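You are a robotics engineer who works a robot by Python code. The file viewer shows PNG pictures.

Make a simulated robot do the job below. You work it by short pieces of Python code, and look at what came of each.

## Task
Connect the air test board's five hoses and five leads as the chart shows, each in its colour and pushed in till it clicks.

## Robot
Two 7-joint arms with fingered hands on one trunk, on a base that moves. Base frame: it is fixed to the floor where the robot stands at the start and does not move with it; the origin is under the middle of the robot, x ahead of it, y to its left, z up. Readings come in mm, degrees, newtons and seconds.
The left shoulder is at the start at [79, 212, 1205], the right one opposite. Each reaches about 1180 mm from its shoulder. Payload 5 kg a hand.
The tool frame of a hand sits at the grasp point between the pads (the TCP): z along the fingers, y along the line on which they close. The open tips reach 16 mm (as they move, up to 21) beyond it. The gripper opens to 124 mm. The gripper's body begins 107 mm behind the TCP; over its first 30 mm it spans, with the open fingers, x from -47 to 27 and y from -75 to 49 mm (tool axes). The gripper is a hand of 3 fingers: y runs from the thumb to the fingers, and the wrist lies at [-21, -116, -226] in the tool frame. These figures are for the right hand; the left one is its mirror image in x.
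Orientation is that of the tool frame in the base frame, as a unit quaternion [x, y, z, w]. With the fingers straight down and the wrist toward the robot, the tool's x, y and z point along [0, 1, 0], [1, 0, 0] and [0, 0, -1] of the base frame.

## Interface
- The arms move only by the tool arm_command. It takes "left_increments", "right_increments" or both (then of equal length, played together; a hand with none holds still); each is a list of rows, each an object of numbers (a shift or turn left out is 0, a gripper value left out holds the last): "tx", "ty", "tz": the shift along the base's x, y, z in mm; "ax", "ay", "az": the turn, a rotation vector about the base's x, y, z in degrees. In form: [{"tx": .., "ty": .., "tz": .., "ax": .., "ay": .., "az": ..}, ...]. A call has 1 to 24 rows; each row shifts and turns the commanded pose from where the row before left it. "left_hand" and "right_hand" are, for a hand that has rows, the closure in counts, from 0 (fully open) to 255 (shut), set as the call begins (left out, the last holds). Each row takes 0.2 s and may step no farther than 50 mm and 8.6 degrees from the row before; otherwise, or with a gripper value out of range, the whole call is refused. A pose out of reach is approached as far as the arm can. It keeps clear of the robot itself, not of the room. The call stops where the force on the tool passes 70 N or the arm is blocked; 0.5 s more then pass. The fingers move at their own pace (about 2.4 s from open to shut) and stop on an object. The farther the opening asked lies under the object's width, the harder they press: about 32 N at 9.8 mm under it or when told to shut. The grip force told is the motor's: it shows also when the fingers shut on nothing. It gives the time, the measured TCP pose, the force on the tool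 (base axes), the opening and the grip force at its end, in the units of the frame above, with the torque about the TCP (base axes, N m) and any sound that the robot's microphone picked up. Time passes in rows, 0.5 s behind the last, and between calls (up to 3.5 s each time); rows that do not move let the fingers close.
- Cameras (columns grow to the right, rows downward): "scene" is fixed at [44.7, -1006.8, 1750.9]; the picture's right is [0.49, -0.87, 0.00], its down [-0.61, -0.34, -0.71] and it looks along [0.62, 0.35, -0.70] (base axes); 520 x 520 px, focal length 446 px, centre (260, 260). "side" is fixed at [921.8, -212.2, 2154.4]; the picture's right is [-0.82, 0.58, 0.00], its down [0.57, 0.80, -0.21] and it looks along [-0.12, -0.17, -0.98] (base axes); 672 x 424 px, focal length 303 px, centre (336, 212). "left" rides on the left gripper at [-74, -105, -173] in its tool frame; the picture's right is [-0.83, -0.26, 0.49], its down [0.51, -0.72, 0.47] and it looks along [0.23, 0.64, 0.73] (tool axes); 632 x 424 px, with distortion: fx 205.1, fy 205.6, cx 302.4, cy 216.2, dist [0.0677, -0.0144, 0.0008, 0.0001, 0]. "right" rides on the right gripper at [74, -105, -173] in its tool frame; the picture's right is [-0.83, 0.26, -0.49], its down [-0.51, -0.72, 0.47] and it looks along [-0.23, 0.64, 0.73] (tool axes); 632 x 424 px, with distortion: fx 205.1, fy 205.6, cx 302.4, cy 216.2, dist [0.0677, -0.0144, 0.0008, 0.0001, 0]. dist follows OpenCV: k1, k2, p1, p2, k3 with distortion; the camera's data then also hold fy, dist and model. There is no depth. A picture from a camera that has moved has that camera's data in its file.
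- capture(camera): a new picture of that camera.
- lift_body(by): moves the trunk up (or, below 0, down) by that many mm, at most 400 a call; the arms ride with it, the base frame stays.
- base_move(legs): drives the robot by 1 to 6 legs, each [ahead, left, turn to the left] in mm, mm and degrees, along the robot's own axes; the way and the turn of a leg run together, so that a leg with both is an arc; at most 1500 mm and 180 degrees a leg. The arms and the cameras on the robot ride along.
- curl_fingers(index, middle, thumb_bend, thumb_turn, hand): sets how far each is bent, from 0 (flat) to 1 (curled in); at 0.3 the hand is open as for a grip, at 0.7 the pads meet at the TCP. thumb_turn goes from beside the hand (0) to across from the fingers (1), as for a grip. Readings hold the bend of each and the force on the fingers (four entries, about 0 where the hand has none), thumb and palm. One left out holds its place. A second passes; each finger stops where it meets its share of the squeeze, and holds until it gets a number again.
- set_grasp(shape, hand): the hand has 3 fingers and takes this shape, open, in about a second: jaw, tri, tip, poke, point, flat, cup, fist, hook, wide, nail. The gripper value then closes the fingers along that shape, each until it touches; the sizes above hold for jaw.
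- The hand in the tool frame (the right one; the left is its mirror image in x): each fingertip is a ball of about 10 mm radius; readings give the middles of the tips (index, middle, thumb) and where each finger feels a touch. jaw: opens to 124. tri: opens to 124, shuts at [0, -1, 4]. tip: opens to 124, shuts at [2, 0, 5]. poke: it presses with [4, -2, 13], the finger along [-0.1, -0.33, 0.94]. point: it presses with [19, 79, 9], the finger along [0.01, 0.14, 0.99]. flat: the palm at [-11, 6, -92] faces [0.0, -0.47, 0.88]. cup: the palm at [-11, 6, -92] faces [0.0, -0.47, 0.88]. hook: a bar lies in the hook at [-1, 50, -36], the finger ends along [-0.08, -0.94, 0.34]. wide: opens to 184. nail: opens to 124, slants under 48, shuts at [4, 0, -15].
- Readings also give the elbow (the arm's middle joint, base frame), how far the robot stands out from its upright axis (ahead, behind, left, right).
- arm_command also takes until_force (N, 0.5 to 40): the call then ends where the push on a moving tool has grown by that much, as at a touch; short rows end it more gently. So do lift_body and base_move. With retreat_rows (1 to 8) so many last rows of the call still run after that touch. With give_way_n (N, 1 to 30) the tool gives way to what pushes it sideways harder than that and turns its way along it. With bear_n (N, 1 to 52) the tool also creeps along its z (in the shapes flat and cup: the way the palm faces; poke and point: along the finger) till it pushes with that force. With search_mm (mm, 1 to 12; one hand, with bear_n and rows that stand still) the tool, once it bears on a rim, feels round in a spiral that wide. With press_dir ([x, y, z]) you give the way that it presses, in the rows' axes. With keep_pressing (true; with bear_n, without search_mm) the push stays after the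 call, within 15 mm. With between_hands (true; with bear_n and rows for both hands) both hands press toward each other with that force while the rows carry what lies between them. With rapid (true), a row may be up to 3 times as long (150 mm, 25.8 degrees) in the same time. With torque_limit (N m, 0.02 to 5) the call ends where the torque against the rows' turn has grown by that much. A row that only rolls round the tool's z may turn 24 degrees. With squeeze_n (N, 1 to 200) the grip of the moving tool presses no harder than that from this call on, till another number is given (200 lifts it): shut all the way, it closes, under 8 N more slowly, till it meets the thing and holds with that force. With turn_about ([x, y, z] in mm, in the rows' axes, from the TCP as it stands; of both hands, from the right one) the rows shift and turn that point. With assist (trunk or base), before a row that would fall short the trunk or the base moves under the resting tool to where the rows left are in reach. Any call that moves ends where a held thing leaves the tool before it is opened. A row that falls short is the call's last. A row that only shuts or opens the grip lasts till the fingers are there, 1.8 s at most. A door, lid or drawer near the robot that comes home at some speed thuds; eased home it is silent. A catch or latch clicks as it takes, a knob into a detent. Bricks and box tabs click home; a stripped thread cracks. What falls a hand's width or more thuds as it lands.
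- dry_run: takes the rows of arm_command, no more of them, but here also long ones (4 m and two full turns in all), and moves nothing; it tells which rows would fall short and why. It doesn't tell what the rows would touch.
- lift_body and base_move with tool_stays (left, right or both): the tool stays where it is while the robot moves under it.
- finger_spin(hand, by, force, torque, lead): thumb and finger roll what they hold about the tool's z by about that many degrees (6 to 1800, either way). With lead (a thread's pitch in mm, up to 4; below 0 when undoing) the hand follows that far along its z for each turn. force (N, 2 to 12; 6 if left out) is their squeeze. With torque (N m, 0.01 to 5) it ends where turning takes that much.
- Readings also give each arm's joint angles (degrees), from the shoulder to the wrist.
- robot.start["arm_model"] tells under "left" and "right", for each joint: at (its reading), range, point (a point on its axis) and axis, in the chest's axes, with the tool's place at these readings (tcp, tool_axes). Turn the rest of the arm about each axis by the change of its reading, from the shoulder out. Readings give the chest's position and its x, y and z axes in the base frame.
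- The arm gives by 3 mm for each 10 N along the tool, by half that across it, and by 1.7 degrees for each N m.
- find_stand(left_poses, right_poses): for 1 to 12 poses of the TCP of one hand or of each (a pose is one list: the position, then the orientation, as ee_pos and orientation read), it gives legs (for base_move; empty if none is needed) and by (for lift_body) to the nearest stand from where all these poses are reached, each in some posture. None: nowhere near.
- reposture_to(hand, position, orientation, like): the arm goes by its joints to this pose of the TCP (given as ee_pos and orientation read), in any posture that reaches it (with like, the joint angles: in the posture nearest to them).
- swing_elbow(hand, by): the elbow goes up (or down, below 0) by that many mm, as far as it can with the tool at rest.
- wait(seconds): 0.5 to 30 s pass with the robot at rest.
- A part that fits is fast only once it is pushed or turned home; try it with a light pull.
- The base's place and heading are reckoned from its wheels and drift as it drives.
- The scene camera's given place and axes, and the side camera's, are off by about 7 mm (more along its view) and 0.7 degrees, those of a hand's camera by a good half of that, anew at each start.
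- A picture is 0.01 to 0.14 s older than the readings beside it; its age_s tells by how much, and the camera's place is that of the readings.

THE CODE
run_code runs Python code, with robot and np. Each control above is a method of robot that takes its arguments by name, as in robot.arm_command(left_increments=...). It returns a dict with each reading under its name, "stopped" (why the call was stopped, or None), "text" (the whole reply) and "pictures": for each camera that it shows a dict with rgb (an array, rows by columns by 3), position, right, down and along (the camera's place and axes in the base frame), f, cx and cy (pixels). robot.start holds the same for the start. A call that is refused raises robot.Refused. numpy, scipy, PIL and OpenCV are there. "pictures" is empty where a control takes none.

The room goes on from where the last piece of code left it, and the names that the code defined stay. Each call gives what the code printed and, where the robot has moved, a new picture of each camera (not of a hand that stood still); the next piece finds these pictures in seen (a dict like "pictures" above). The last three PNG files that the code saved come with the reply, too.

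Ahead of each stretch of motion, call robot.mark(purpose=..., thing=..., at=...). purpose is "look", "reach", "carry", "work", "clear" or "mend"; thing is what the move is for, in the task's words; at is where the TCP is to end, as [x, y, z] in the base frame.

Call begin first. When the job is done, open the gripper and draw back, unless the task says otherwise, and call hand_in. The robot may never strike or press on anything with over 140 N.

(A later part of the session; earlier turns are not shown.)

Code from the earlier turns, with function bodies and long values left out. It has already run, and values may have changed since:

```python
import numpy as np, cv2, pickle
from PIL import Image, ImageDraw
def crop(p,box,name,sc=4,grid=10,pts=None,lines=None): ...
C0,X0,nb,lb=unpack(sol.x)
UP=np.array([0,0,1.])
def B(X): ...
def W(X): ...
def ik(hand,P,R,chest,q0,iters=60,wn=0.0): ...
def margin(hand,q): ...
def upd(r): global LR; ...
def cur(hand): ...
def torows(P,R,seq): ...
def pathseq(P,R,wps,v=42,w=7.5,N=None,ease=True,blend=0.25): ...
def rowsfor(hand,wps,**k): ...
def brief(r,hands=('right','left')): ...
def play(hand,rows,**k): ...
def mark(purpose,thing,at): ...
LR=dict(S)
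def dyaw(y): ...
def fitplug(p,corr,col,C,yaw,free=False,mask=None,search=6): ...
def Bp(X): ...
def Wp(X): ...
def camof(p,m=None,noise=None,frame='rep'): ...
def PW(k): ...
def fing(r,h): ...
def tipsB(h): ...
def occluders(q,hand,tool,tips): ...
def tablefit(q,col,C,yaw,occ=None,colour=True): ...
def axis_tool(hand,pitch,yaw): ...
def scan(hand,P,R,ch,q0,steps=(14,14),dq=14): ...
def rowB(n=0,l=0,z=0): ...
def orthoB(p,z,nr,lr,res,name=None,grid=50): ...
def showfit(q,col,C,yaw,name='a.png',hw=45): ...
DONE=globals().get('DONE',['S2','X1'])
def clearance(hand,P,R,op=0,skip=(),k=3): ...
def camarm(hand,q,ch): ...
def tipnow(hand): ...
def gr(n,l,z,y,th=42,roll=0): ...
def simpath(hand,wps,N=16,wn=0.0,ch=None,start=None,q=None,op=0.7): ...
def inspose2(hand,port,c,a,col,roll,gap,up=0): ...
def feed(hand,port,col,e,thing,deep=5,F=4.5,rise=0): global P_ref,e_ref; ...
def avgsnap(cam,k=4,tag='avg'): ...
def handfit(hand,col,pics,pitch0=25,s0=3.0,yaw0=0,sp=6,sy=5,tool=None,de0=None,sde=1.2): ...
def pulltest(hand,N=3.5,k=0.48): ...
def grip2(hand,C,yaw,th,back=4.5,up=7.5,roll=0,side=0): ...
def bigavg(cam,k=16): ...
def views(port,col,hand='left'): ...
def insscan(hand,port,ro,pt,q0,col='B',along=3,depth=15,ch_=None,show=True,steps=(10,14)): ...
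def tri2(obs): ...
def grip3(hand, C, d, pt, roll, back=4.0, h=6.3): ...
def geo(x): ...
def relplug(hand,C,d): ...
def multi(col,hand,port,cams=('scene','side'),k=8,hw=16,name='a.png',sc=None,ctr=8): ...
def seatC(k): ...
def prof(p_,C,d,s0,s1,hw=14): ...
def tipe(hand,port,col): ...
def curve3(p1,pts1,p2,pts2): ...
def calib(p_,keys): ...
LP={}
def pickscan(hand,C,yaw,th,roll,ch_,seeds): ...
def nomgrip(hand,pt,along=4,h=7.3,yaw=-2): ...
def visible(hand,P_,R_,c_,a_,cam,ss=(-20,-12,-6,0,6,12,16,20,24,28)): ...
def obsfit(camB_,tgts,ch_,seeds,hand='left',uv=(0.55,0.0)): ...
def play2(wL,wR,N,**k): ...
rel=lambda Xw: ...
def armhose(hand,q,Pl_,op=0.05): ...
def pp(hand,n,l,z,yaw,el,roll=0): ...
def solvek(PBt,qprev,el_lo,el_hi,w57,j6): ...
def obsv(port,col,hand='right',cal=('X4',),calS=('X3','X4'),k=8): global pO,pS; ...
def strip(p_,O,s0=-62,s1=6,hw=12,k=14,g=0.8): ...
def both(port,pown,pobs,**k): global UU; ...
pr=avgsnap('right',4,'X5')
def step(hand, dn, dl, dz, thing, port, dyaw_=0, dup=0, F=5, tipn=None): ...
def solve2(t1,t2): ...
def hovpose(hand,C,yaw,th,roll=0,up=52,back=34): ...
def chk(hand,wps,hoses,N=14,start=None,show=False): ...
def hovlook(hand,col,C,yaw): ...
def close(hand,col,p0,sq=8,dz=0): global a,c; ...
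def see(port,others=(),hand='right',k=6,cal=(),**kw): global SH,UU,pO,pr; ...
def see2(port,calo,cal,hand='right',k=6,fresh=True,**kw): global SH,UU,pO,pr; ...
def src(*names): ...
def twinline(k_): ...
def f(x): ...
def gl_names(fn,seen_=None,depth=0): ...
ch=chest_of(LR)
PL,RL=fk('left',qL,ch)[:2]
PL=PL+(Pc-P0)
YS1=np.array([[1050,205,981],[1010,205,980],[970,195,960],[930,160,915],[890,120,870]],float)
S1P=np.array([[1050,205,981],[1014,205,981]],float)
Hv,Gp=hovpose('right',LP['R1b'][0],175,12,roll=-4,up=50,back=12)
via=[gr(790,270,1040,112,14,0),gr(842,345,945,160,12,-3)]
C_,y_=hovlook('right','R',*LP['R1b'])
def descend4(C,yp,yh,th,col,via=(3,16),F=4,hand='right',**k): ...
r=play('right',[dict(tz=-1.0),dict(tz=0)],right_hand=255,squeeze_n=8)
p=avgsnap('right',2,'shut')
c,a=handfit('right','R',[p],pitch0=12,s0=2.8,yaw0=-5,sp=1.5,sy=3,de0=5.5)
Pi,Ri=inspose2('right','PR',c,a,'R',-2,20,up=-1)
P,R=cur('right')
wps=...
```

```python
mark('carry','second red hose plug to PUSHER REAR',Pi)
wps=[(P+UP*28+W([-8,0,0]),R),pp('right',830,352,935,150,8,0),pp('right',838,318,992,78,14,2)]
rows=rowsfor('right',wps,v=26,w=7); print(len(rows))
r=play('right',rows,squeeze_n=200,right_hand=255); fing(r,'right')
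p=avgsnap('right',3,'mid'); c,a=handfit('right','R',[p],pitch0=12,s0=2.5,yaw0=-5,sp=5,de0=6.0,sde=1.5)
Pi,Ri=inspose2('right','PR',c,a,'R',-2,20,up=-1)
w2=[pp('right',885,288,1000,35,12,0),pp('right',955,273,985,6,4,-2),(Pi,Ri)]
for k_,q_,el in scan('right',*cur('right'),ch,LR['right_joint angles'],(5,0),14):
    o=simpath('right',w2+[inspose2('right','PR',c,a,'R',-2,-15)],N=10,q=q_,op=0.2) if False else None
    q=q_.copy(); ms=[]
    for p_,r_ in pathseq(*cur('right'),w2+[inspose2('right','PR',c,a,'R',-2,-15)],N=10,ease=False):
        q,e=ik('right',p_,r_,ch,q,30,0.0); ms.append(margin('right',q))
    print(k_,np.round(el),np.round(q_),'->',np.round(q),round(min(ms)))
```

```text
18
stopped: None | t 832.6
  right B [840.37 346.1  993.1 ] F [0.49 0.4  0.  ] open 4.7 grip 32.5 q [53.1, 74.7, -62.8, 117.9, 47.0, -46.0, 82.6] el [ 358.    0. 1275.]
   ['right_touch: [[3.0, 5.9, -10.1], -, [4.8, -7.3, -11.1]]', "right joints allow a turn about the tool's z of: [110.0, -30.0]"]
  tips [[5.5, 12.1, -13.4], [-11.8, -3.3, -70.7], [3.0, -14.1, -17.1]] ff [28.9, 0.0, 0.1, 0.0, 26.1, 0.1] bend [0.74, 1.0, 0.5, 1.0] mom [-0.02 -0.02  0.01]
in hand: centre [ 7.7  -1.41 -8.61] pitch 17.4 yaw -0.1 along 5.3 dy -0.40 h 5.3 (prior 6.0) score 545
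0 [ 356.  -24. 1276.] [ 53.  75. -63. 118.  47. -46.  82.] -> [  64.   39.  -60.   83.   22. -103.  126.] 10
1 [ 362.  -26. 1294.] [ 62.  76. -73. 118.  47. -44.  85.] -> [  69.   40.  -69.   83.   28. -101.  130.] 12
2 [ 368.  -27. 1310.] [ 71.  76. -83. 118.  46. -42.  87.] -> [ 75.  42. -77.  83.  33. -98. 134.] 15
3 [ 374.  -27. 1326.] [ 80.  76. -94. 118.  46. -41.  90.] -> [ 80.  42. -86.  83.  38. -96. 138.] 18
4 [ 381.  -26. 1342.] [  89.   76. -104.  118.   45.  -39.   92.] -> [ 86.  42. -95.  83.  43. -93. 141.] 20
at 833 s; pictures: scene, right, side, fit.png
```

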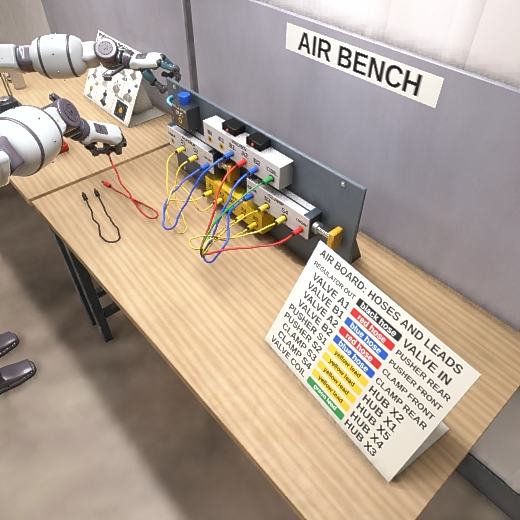

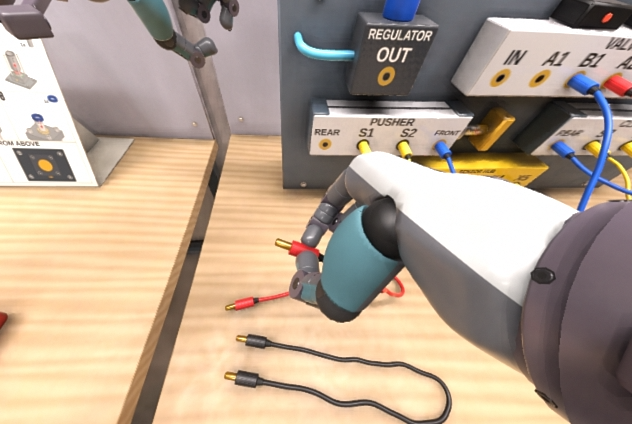

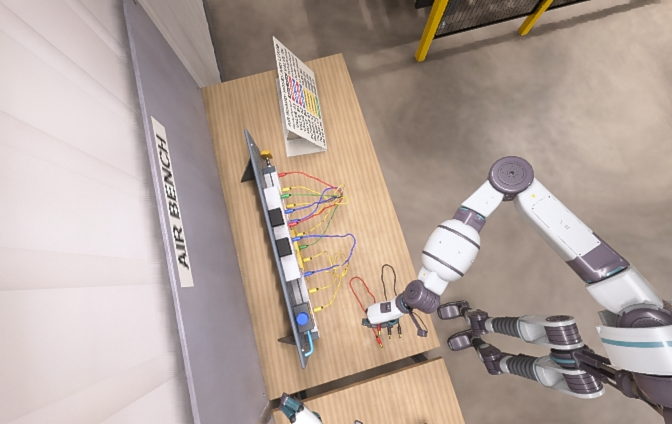

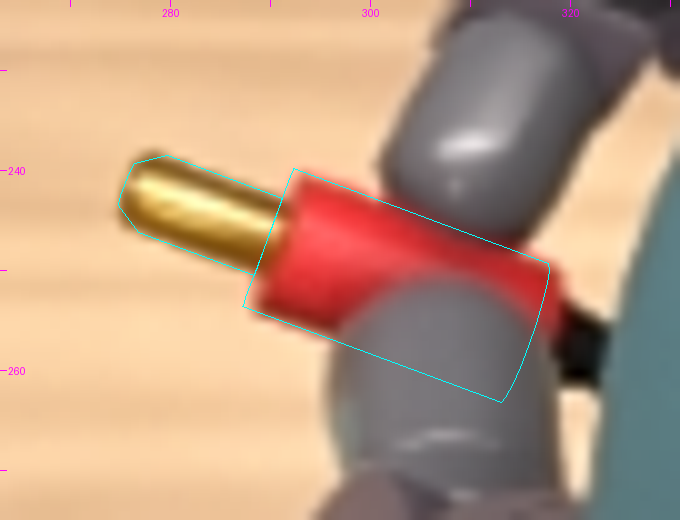

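```python
r=upd(robot.swing_elbow(hand='right',by=65)); brief(r)
c,a=handfit('right','R',[p],pitch0=14,s0=2.5,yaw0=-3,sp=2,de0=5.5,sde=1.5,tool=p['tool'] if False else None) if False else (c,axis_tool('right',14.5,-2))
Pi,Ri=inspose2('right','PR',c,a,'R',-1,20,up=-1)
w2=[pp('right',890,288,1000,35,10,0),pp('right',955,273,984,6,3,-1),(Pi,Ri)]
o=chk('right',w2,[YS1,S1P],N=10)
r=play('right',rowsfor('right',w2,v=24,w=6)); fing(r,'right')
see2('PR',('S1','S2'),('S1',))
c,a=handfit('right','R',[pr],pitch0=14,s0=3,yaw0=-2,sp=5,de0=5.3); print(tipe('right','PR','R'))
```

```text
stopped: None | t 834.7
  right B [840.98 345.91 993.4 ] F [0.95 0.04 0.3 ] open 4.8 grip 32.4 q [86.0, 75.9, -100.4, 117.8, 45.0, -39.6, 91.6] el [ 382.    0. 1334.]
  left B [1191.59  463.72 1073.4 ] F [-0.73 -0.06  0.4 ] open 23.9 grip 0.0 q [71.8, 4.4, -58.6, 47.4, 100.6, -19.7, -59.7] el [ 674.  886. 1180.]
   ['right_touch: [[3.7, 6.7, -9.9], -, [5.3, -6.7, -11.2]]']
  worst ((42, 'pusher', 'index'), array([996., 269., 972.]), array([ 84.,  44., -93.,  87.,  46., -98., 142.]), np.float64(0.0), array([ 591.,  121., 1286.]))
  end ((42, 'pusher', 'index'), array([996., 269., 972.]), array([ 84.,  44., -93.,  87.,  46., -98., 142.]), np.float64(0.0), array([ 591.,  121., 1286.])) max err 0.0
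  hoses [(24, 'index'), (26, 'index')] margin 17 camarm (-73, 78) every row is in reach
stopped: None | t 838.3
  right B [998.59 297.6  971.3 ] F [ 0.2 -1.1  1.1] open 4.8 grip 32.0 q [84.4, 44.0, -92.4, 86.4, 46.2, -98.0, 141.7] el [ 595.  146. 1285.]
   ['right_touch: [[3.1, 6.3, -10.1], -, [4.2, -6.1, -10.4]]', "right joints allow a turn about the tool's z of: [50.0, -120.0]"]
  tips [[5.5, 12.1, -13.4], [-11.8, -3.3, -70.7], [4.2, -13.8, -17.4]] ff [30.4, 0.0, 0.1, 0.0, 27.7, 0.0] bend [0.74, 1.0, 0.5, 1.0] mom [-0.02 -0.01  0.01]
  cal right {'S1': [-2.6, -2.9, -3.0, -3.0], 'S2': [-3.6, -3.5, -3.0, -2.9]}
   offset -2.98 [ 0.84 -0.54]
  cal left {'S1': [0.7, -3.9, -0.1, -1.0]}
   offset -0.56 [-0.46  0.89]
in hand: centre [ 7.84 -1.27 -8.63] pitch 16.9 yaw 0.6 along 4.8 dy -0.47 h 5.6 (prior 5.3) score 472
(array([-19.16,  -0.45,  -1.62]), array([-3.15, -3.44]))
at 839 s; pictures: scene, right, side, a.png, fit.png
```

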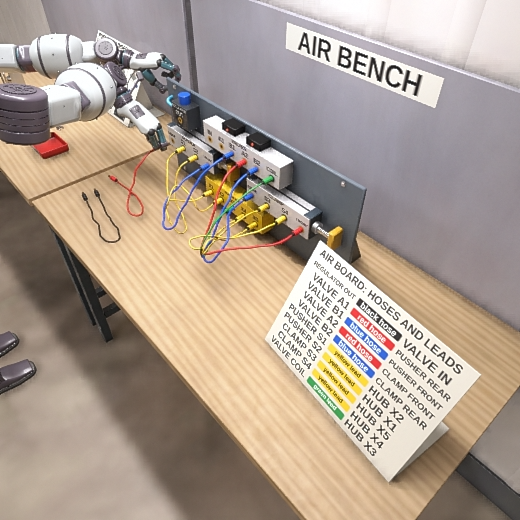

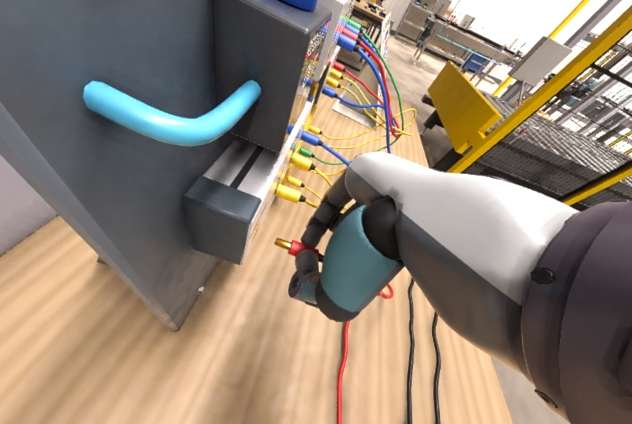

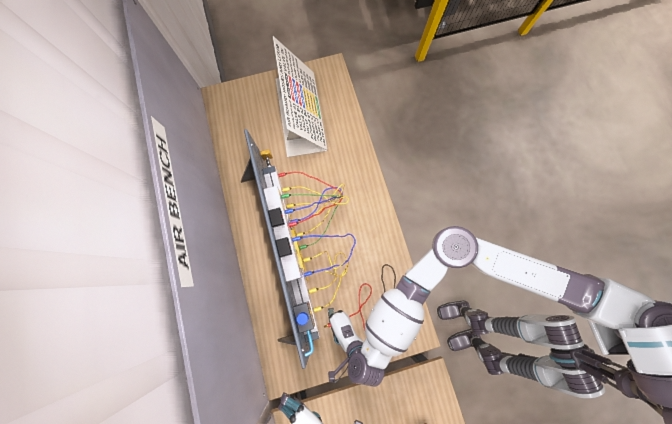

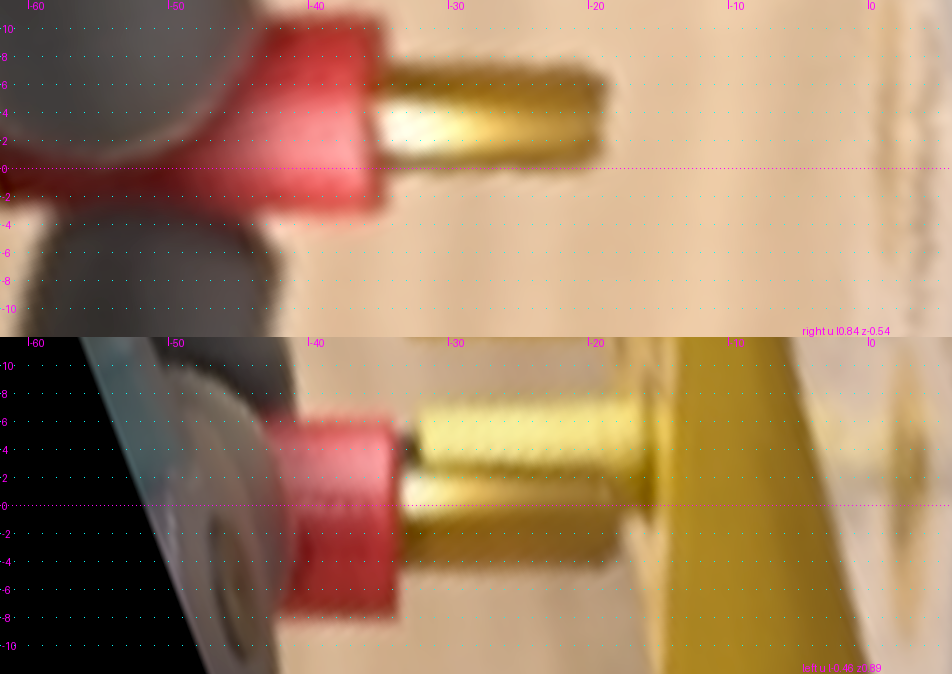

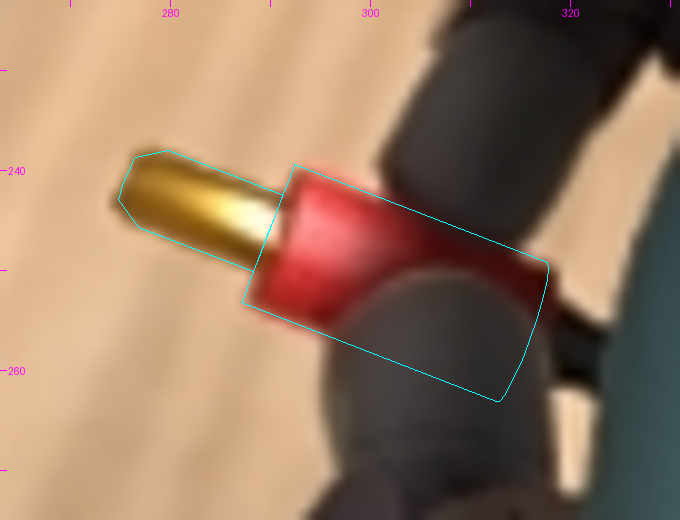

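```python
def see3(port,hand='right',fresh=True,s0=-44,s1=14,hw=16,k=6,sh=(0,0)):
    global pr,pO,UU
    if fresh: pr=avgsnap(hand,5,port); pO=bigavg('left',k)
    ims=[];us=[]
    for p_,o_ in zip((pr,pO),sh):
        _,u=strip(p_,PW(port)); i,u=strip(p_,PW(port)+W([0,*(u*o_)]),s0=s0,s1=s1,hw=hw,k=15,g=1.5); ims.append(i); us.append(u)
    Image.fromarray(np.vstack(ims)).save('a.png'); UU=np.array(us); print(np.round(UU,2).tolist())
see3('PR')
```

```text
[[0.85, -0.53], [-0.46, 0.89]]
at 839 s; pictures: a.png
```

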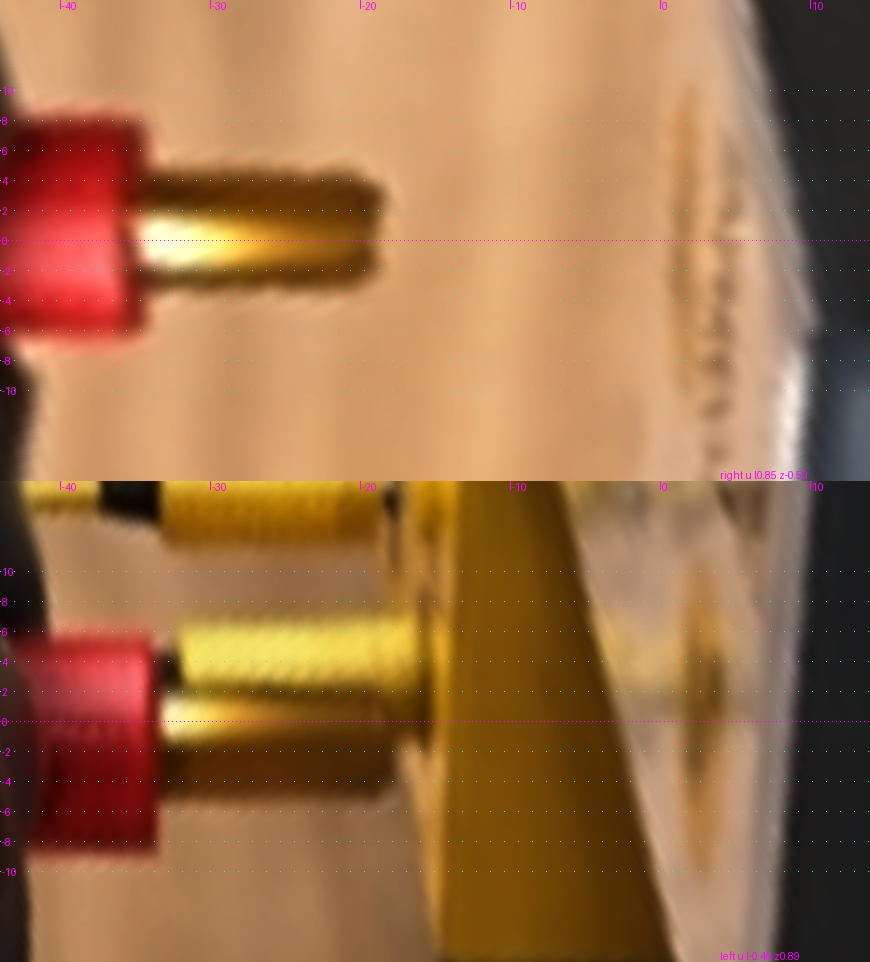

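```python
r=feed('right','PR','R',np.array([-20.3,-0.1,-1.8]),'second red hose plug into PUSHER REAR',deep=6.5,F=3.6)
see3('PR',s0=-50,s1=10)
```

```text
stopped: stopped in row 12 (right hand): the force on the tool changed by as much as was asked; the commanded pose now lies on the row's line, as far along as the tool got | t 841.7
  right B [1023.    295.85  972.5 ] F [-0.76 -0.82 -0.9 ] open 4.6 grip 31.9 q [84.5, 41.7, -91.7, 81.5, 45.9, -96.9, 139.3] el [ 606.  162. 1282.]
   ['right_touch: [[2.6, 6.4, -9.1], -, [4.3, -6.9, -11.3]]', "right joints allow a turn about the tool's z of: [50.0, -120.0]", "stopped in row 12 (right hand): the force on the tool changed by as much as was asked; the commanded pose now lies on the row's line, as far along as the tool got"]
  tip at [ 4.11 -1.85 -0.6 ]
[[0.85, -0.52], [-0.45, 0.89]]
at 842 s; pictures: scene, right, side, a.png
```

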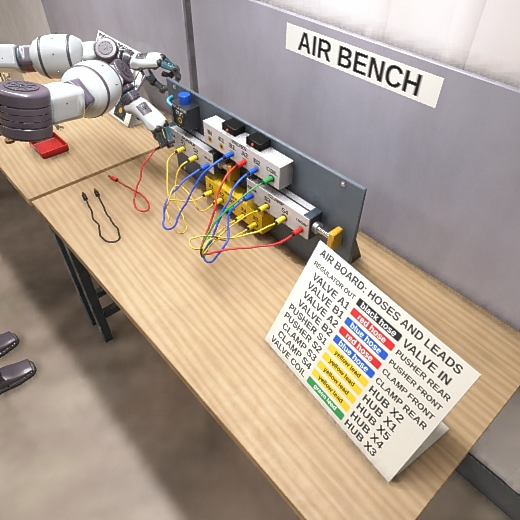

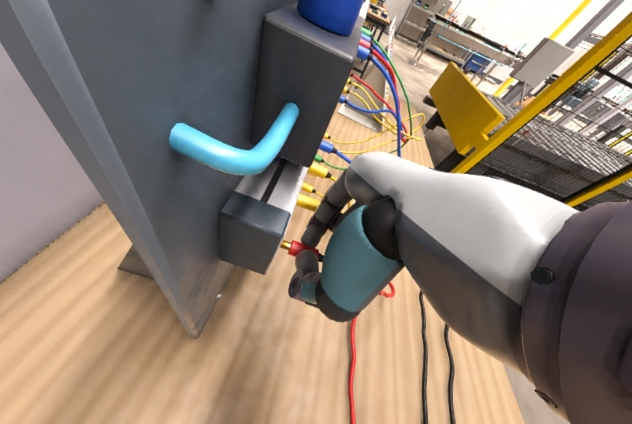

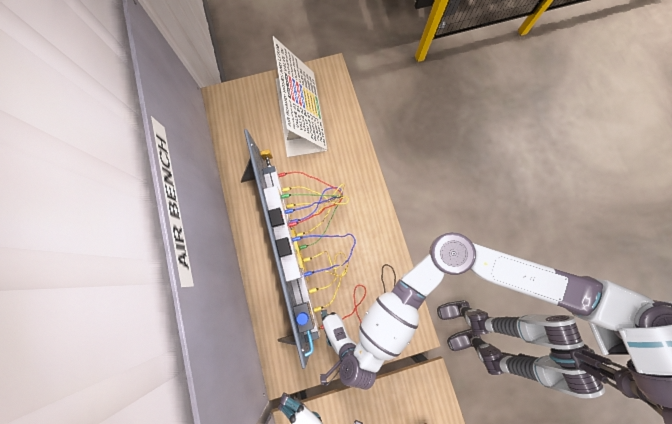

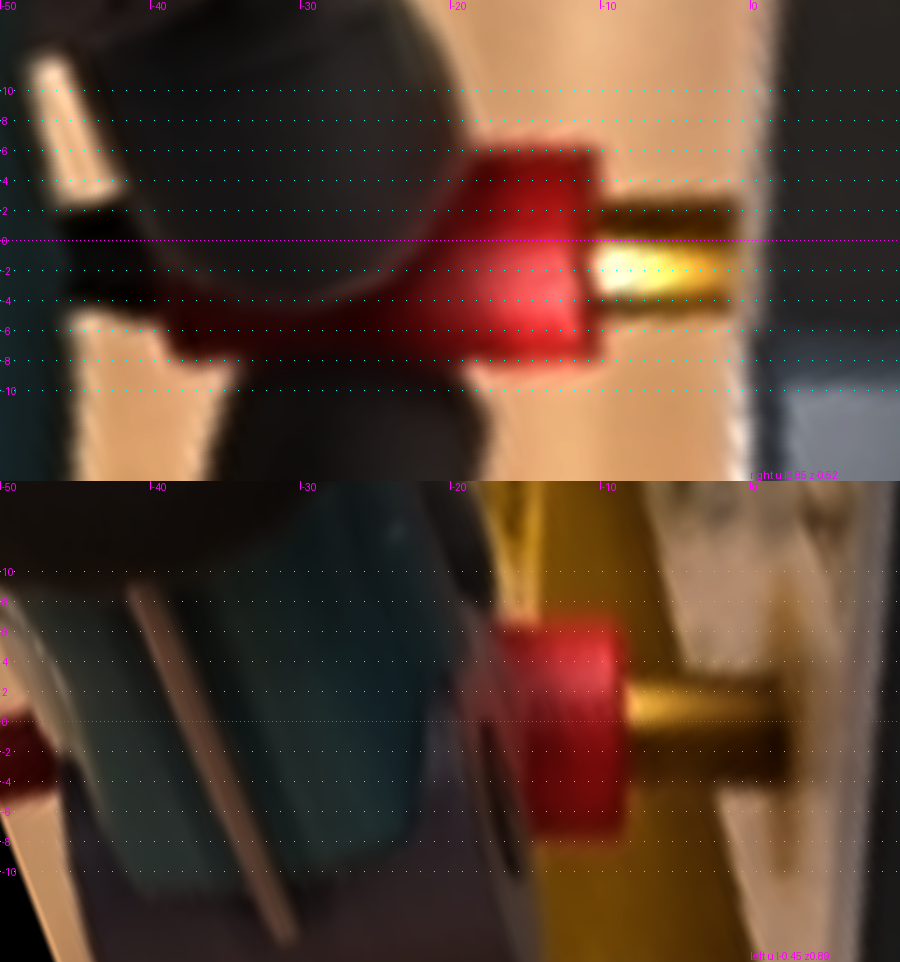

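```python
rows=[rowB(1.2,2.4/8,0.8/8)]*8+[rowB(1.2)]*8
r=play('right',rows,until_force=21); print(tipnow('right'), 'snap' in r['text']); fing(r,'right')
see3('PR',s0=-50,s1=10)
```

```text
stopped: None | t 845.4
  right B [1035.87  296.89  973.5 ] F [-16.23  -3.17  -1.2 ] open 3.7 grip 32.0 q [84.5, 40.1, -91.2, 78.5, 45.7, -96.4, 138.2] el [ 615.  177. 1281.]
   ['right_touch: [[3.7, 6.0, -9.4], -, [1.5, -6.2, -10.6]]', "right joints allow a turn about the tool's z of: [60.0, -120.0]", 'heard: snap']
[16.98 -0.81  0.4 ] True
  tips [[5.5, 12.1, -13.4], [-11.8, -3.3, -70.7], [2.5, -13.1, -15.9]] ff [30.7, 0.0, 0.1, 0.0, 24.9, 0.0] bend [0.74, 1.0, 0.51, 1.0] mom [ 0.02 -0.22 -0.11]
[[0.85, -0.52], [-0.46, 0.89]]
at 845 s; pictures: scene, right, side, a.png
```

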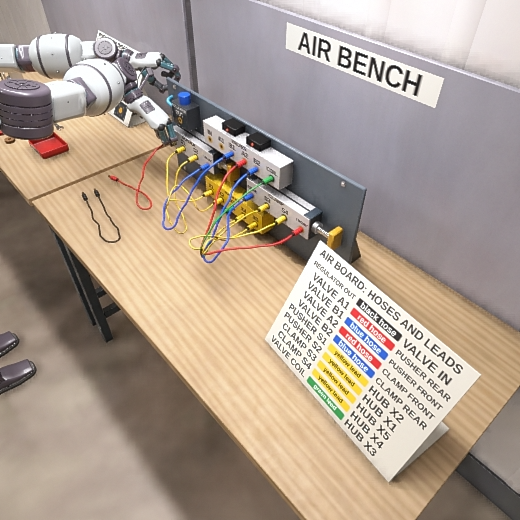

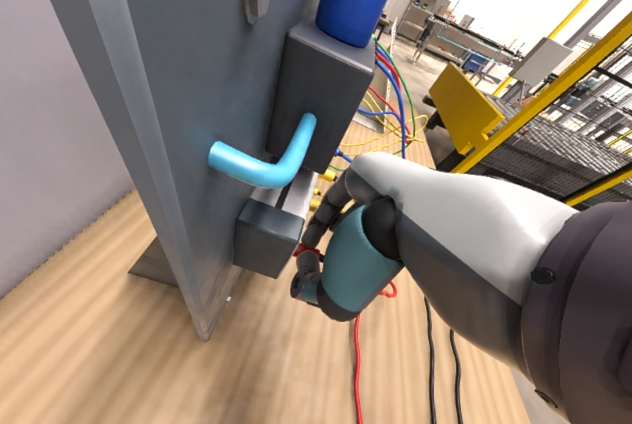

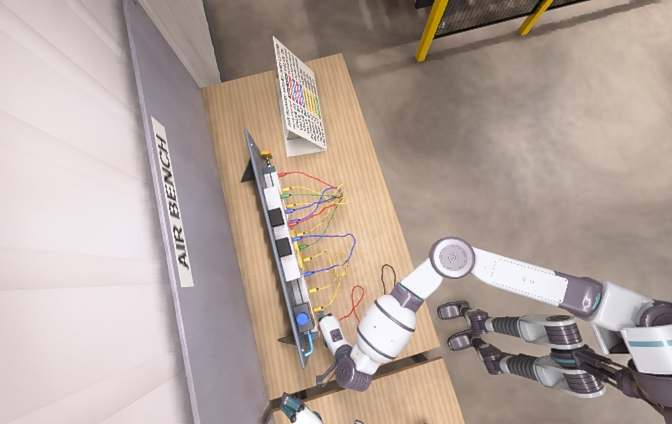

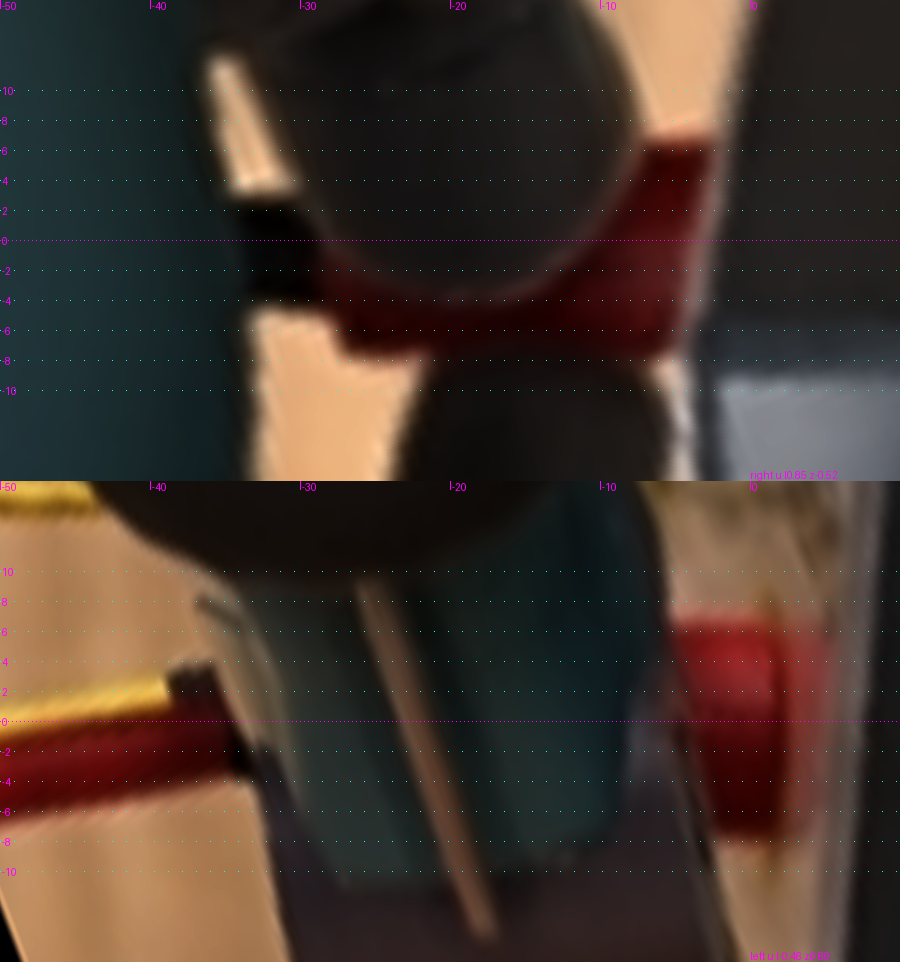

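```python
ok=pulltest('right',k=0.5)
if ok: DONE.append('PR')
ps=avgsnap('scene',6,'s'); pside=avgsnap('side',4,'sd'); prr=avgsnap('right',2,'r')
orthoB(ps,827,(660,1060),(50,520),0.55,'a.png'); crop(ps,(70,130,200,250),'b.png',7)
```

```text
stopped: None | t 847.3
  right B [1034.28  297.14  971.9 ] F [ 6.47 -4.92 -0.4 ] open 3.7 grip 32.1 q [84.3, 40.5, -90.9, 79.4, 45.6, -96.8, 138.5] el [ 610.  174. 1281.]
   ['right_touch: [[6.2, 7.1, -9.7], -, [1.3, -6.1, -9.9]]', "right joints allow a turn about the tool's z of: [60.0, -120.0]"]
  PULL held 6.4690327460035935
at 847 s; pictures: scene, left, side, a.png, b.png
```

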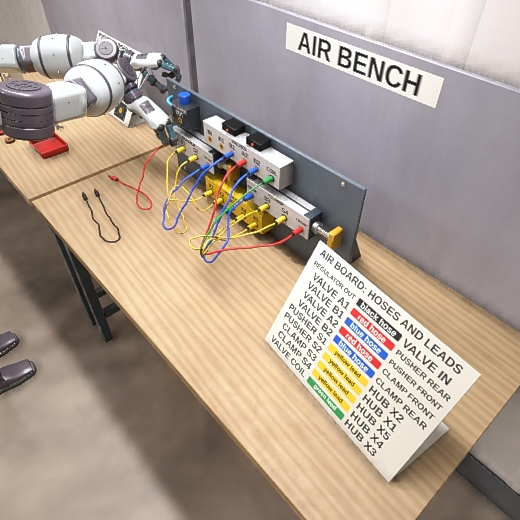

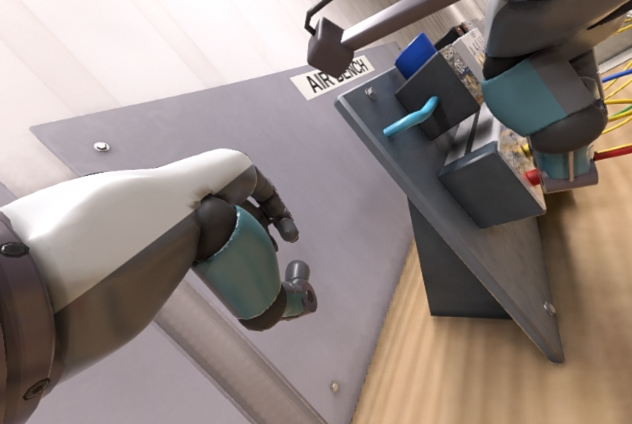

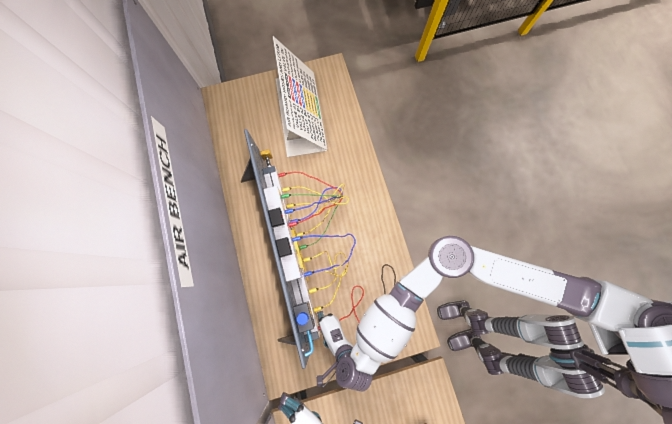

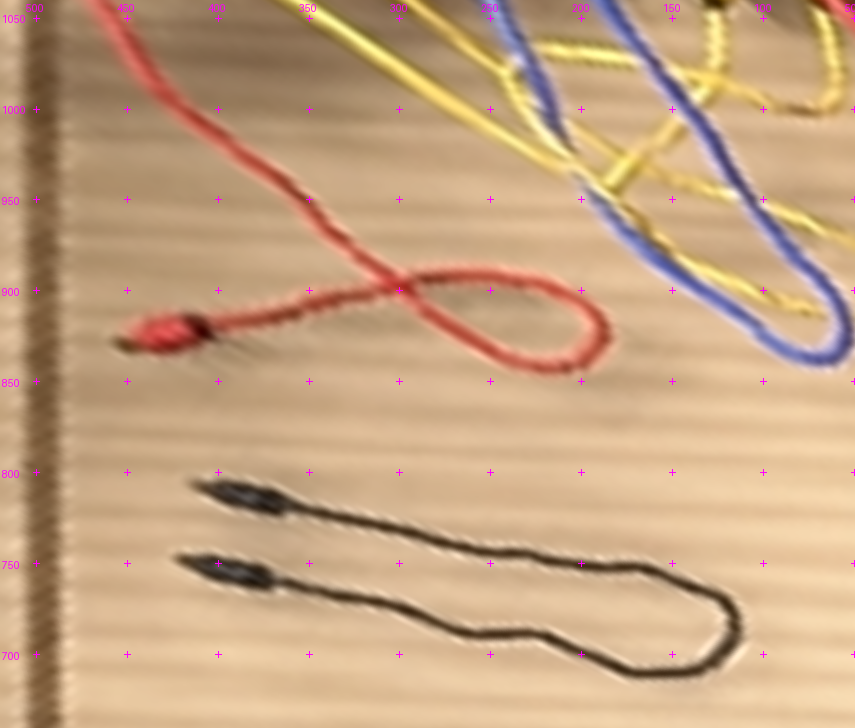

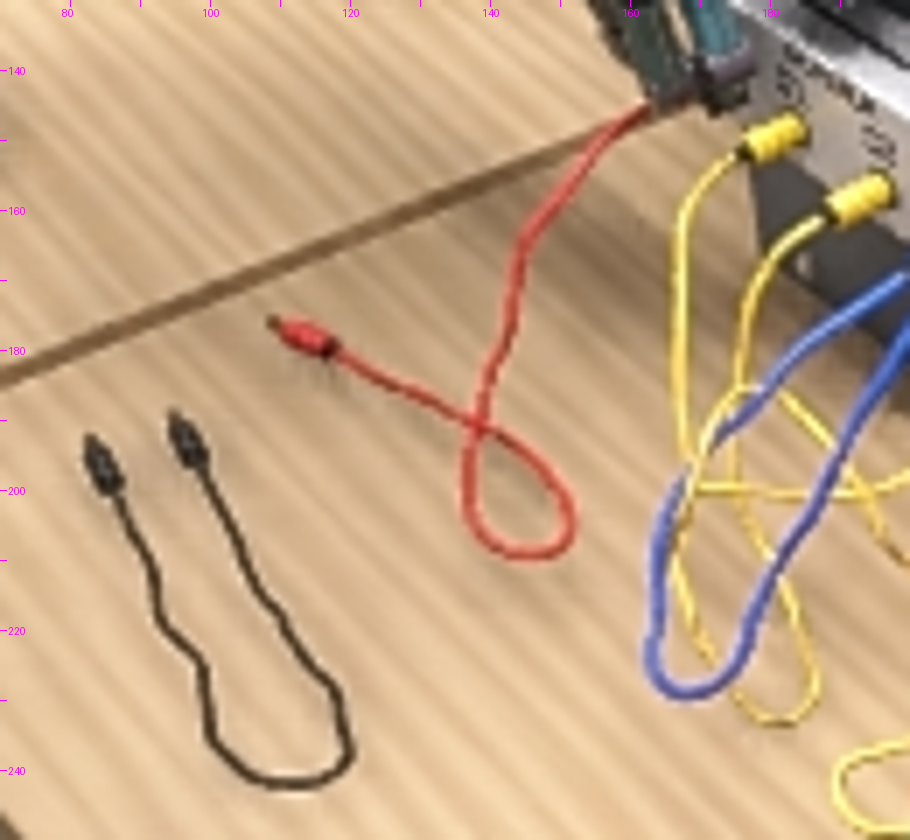

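```python
C_,y_,s=fitplug(camof(ps),None,'R',Wp([874,427,827.5]),100,search=6); print(Bp(C_),y_,s); LP['R1a']=(Wp([873,424,827.5]),102)
o_=curve3(ps,[(156,150),(145,165),(142,178),(138,192),(138,204),(146,209),(152,204),(145,194)],pside,[(338,320),(345,317),(352,313),(356,305),(361,297),(363,290),(358,286),(353,289),(353,298),(357,307),(361,316)])
HOSE_PR=np.array([[1050,270,981],[1000,270,978],[950,272,955],[905,270,905],[870,240,860],[860,190,840]],float)
P,R=cur('right')
P1=P-R[:,2]*18-nb*14+lb*2; P2=P1-R[:,2]*8-nb*50+lb*8
out_=[(P1,R),(P2,R)]
Hv,Gp=hovpose('right',*LP['R1a'],20,roll=0,up=52,back=26)
via=[gr(890,325,1005,35,18,0),gr(872,375,945,82,20,0)]
o=chk('right',out_+via+[Hv,Gp],[HOSE_PR,S1P],N=18,show=True)
```

```text
[876.29 423.61 827.5 ] 105.46230393040364 0.9091509595806835
(156, 150) [[976.0, 261.0, 979.0]]
(145, 165) [[927.0, 259.0, 943.0], [884.0, 168.0, 1005.0], [898.0, 197.0, 985.0], [900.0, 202.0, 982.0]]
(142, 178) [[900.0, 243.0, 912.0], [895.0, 235.0, 918.0], [866.0, 169.0, 965.0], [867.0, 167.0, 966.0], [894.0, 230.0, 922.0]]
(138, 192) [[861.0, 210.0, 892.0], [851.0, 187.0, 909.0], [887.0, 268.0, 848.0]]
(138, 204) [[845.0, 193.0, 861.0]]
(146, 209) [[859.0, 173.0, 845.0], [860.0, 173.0, 845.0]]
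(152, 204) [[885.0, 178.0, 850.0]]
(145, 194) [[908.0, 263.0, 832.0], [866.0, 170.0, 904.0], [892.0, 230.0, 858.0]]
  worst ((40, 'pusher', 'index'), array([999., 275., 990.]), array([  85.,   44.,  -91.,   87.,   46., -100.,  141.]), np.float64(0.0), array([ 595.,  122., 1287.]))
  end ((62, 'table', 'palm'), array([876., 422., 817.]), array([  80.,   56., -110.,   97.,   47.,  -18.,   65.]), np.float64(0.0), array([ 514.,   51., 1268.])) max err 0.0
  hoses [(18, 'index'), (36, 'index')] margin 13 camarm (-59, 90) every row is in reach
    (40, 'pusher', 'index') [999. 275. 990.] [  85.   44.  -91.   87.   46. -100.  141.] [ 595.  122. 1287.] [(18, 'index'), (36, 'index')]
    (76, 'pusher', 'index') [962. 283. 997.] [  85.   47.  -91.   95.   46. -102.  143.] [ 576.   99. 1291.] [(37, 'index'), (67, 'index')]
    (89, 'pusher', 'index') [944. 291. 999.] [ 85.  51. -92. 101.  44. -99. 140.] [ 558.   81. 1295.] [(45, 'index'), (78, 'index')]
    (99, 'pusher', 'index') [ 931.  300. 1001.] [ 85.  53. -92. 106.  42. -95. 137.] [ 542.   66. 1299.] [(56, 'index'), (98, 'index')]
    (107, 'reg', 'index') [ 918.  308. 1002.] [ 85.  56. -93. 110.  39. -91. 134.] [ 525.   51. 1302.] [(62, 'index'), (105, 'index')]
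    (116, 'pusher', 'index') [ 905.  316. 1003.] [ 85.  59. -94. 114.  37. -87. 130.] [ 508.   38. 1306.] [(68, 'index'), (117, 'index')]
    (122, 'pusher', 'index') [ 893.  324. 1003.] [ 85.  61. -95. 117.  35. -82. 126.] [ 491.   26. 1309.] [(74, 'index'), (129, 'index')]
    (122, 'pusher', 'index') [888. 332. 997.] [ 84.  63. -95. 118.  34. -76. 122.] [ 479.   19. 1310.] [(73, 'index'), (131, 'index')]
    (119, 'pusher', 'index') [885. 339. 988.] [ 84.  64. -96. 118.  33. -70. 117.] [ 470.   14. 1310.] [(73, 'index'), (133, 'index')]
    (117, 'pusher', 'index') [882. 347. 979.] [ 84.  65. -97. 117.  33. -63. 112.] [ 462.    9. 1310.] [(70, 'index'), (131, 'index')]
    (118, 'pusher', 'index') [880. 354. 970.] [ 83.  66. -98. 117.  33. -57. 106.] [ 456.    6. 1310.] [(70, 'index'), (142, 'index')]
    (121, 'pusher', 'index') [877. 361. 961.] [ 83.  66. -99. 116.  34. -50. 100.] [ 452.    4. 1310.] [(80, 'index'), (157, 'index')]
    (125, 'pusher', 'index') [874. 369. 952.] [  84.   66. -100.  114.   36.  -44.   93.] [ 451.    3. 1311.] [(82, 'middle'), (156, 'palm')]
    (129, 'pusher', 'palm') [873. 376. 938.] [  84.   66. -102.  112.   39.  -38.   85.] [ 455.    5. 1310.] [(78, 'middle'), (152, 'palm')]
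    (124, 'pusher', 'palm') [876. 384. 914.] [  84.   64. -105.  108.   44.  -31.   76.] [ 467.   12. 1307.] [(71, 'palm'), (150, 'palm')]
    (121, 'pusher', 'palm') [879. 391. 888.] [  86.   61. -109.  104.   50.  -24.   66.] [ 485.   23. 1306.] [(76, 'palm'), (158, 'palm')]
    (97, 'table', 'palm') [879. 405. 852.] [  85.   58. -112.   99.   53.  -19.   61.] [ 506.   39. 1296.] [(64, 'palm'), (158, 'palm')]
    (62, 'table', 'palm') [876. 422. 817.] [  80.   56. -110.   97.   47.  -18.   65.] [ 514.   51. 1268.] [(68, 'palm'), (180, 'wrist')]
at 847 s; pictures: scene, side
```

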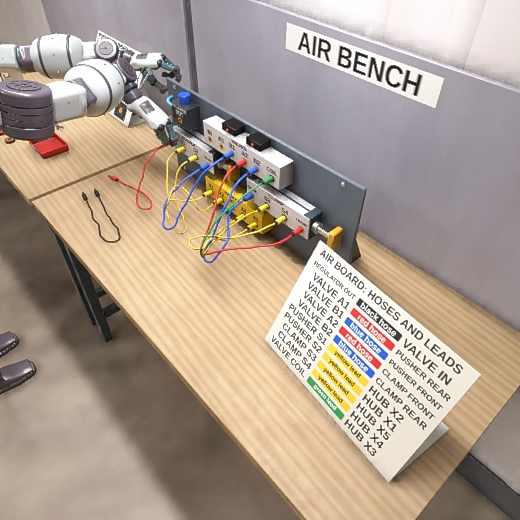

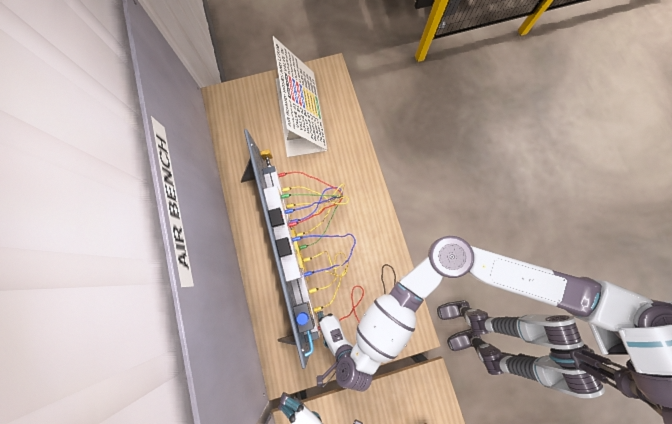

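```python
mark('clear','second red hose in PUSHER REAR',P2)
r=play('right',[rowB(2.2,-1.4),rowB(0)]+torows(P,R,pathseq(P,R,out_,v=16)),right_hand=218,until_force=12)
if not r['stopped']:
    mark('reach','second red hose, other plug (for VALVE A1)',Gp[0])
    rows=rowsfor('right',via+[Hv],v=36,w=8); print(len(rows))
    r=play('right',rows,right_hand=206)
    C_,y_=hovlook('right','R',*LP['R1a'])
```

```text
stopped: None | t 851.2
  right B [963.14 309.82 999.5 ] F [ 0.61 -0.2   0.1 ] open 18.3 grip 0.1 q [84.4, 46.9, -90.1, 94.4, 46.5, -103.2, 143.9] el [ 580.  131. 1292.]
   ["right joints allow a turn about the tool's z of: [40.0, -120.0]"]
15
stopped: None | t 854.9
  right B [882.83 421.91 868.6 ] F [ 0.46 -0.36 -0.5 ] open 23.0 grip 0.2 q [87.8, 58.9, -114.3, 99.6, 58.9, -18.6, 55.7] el [ 504.   60. 1310.]
   ["right joints allow a turn about the tool's z of: [150.0, 0.0]"]
plug [875.66 423.84 827.5 ] 105.1 317
at 855 s; pictures: scene, right, side, a.png
```

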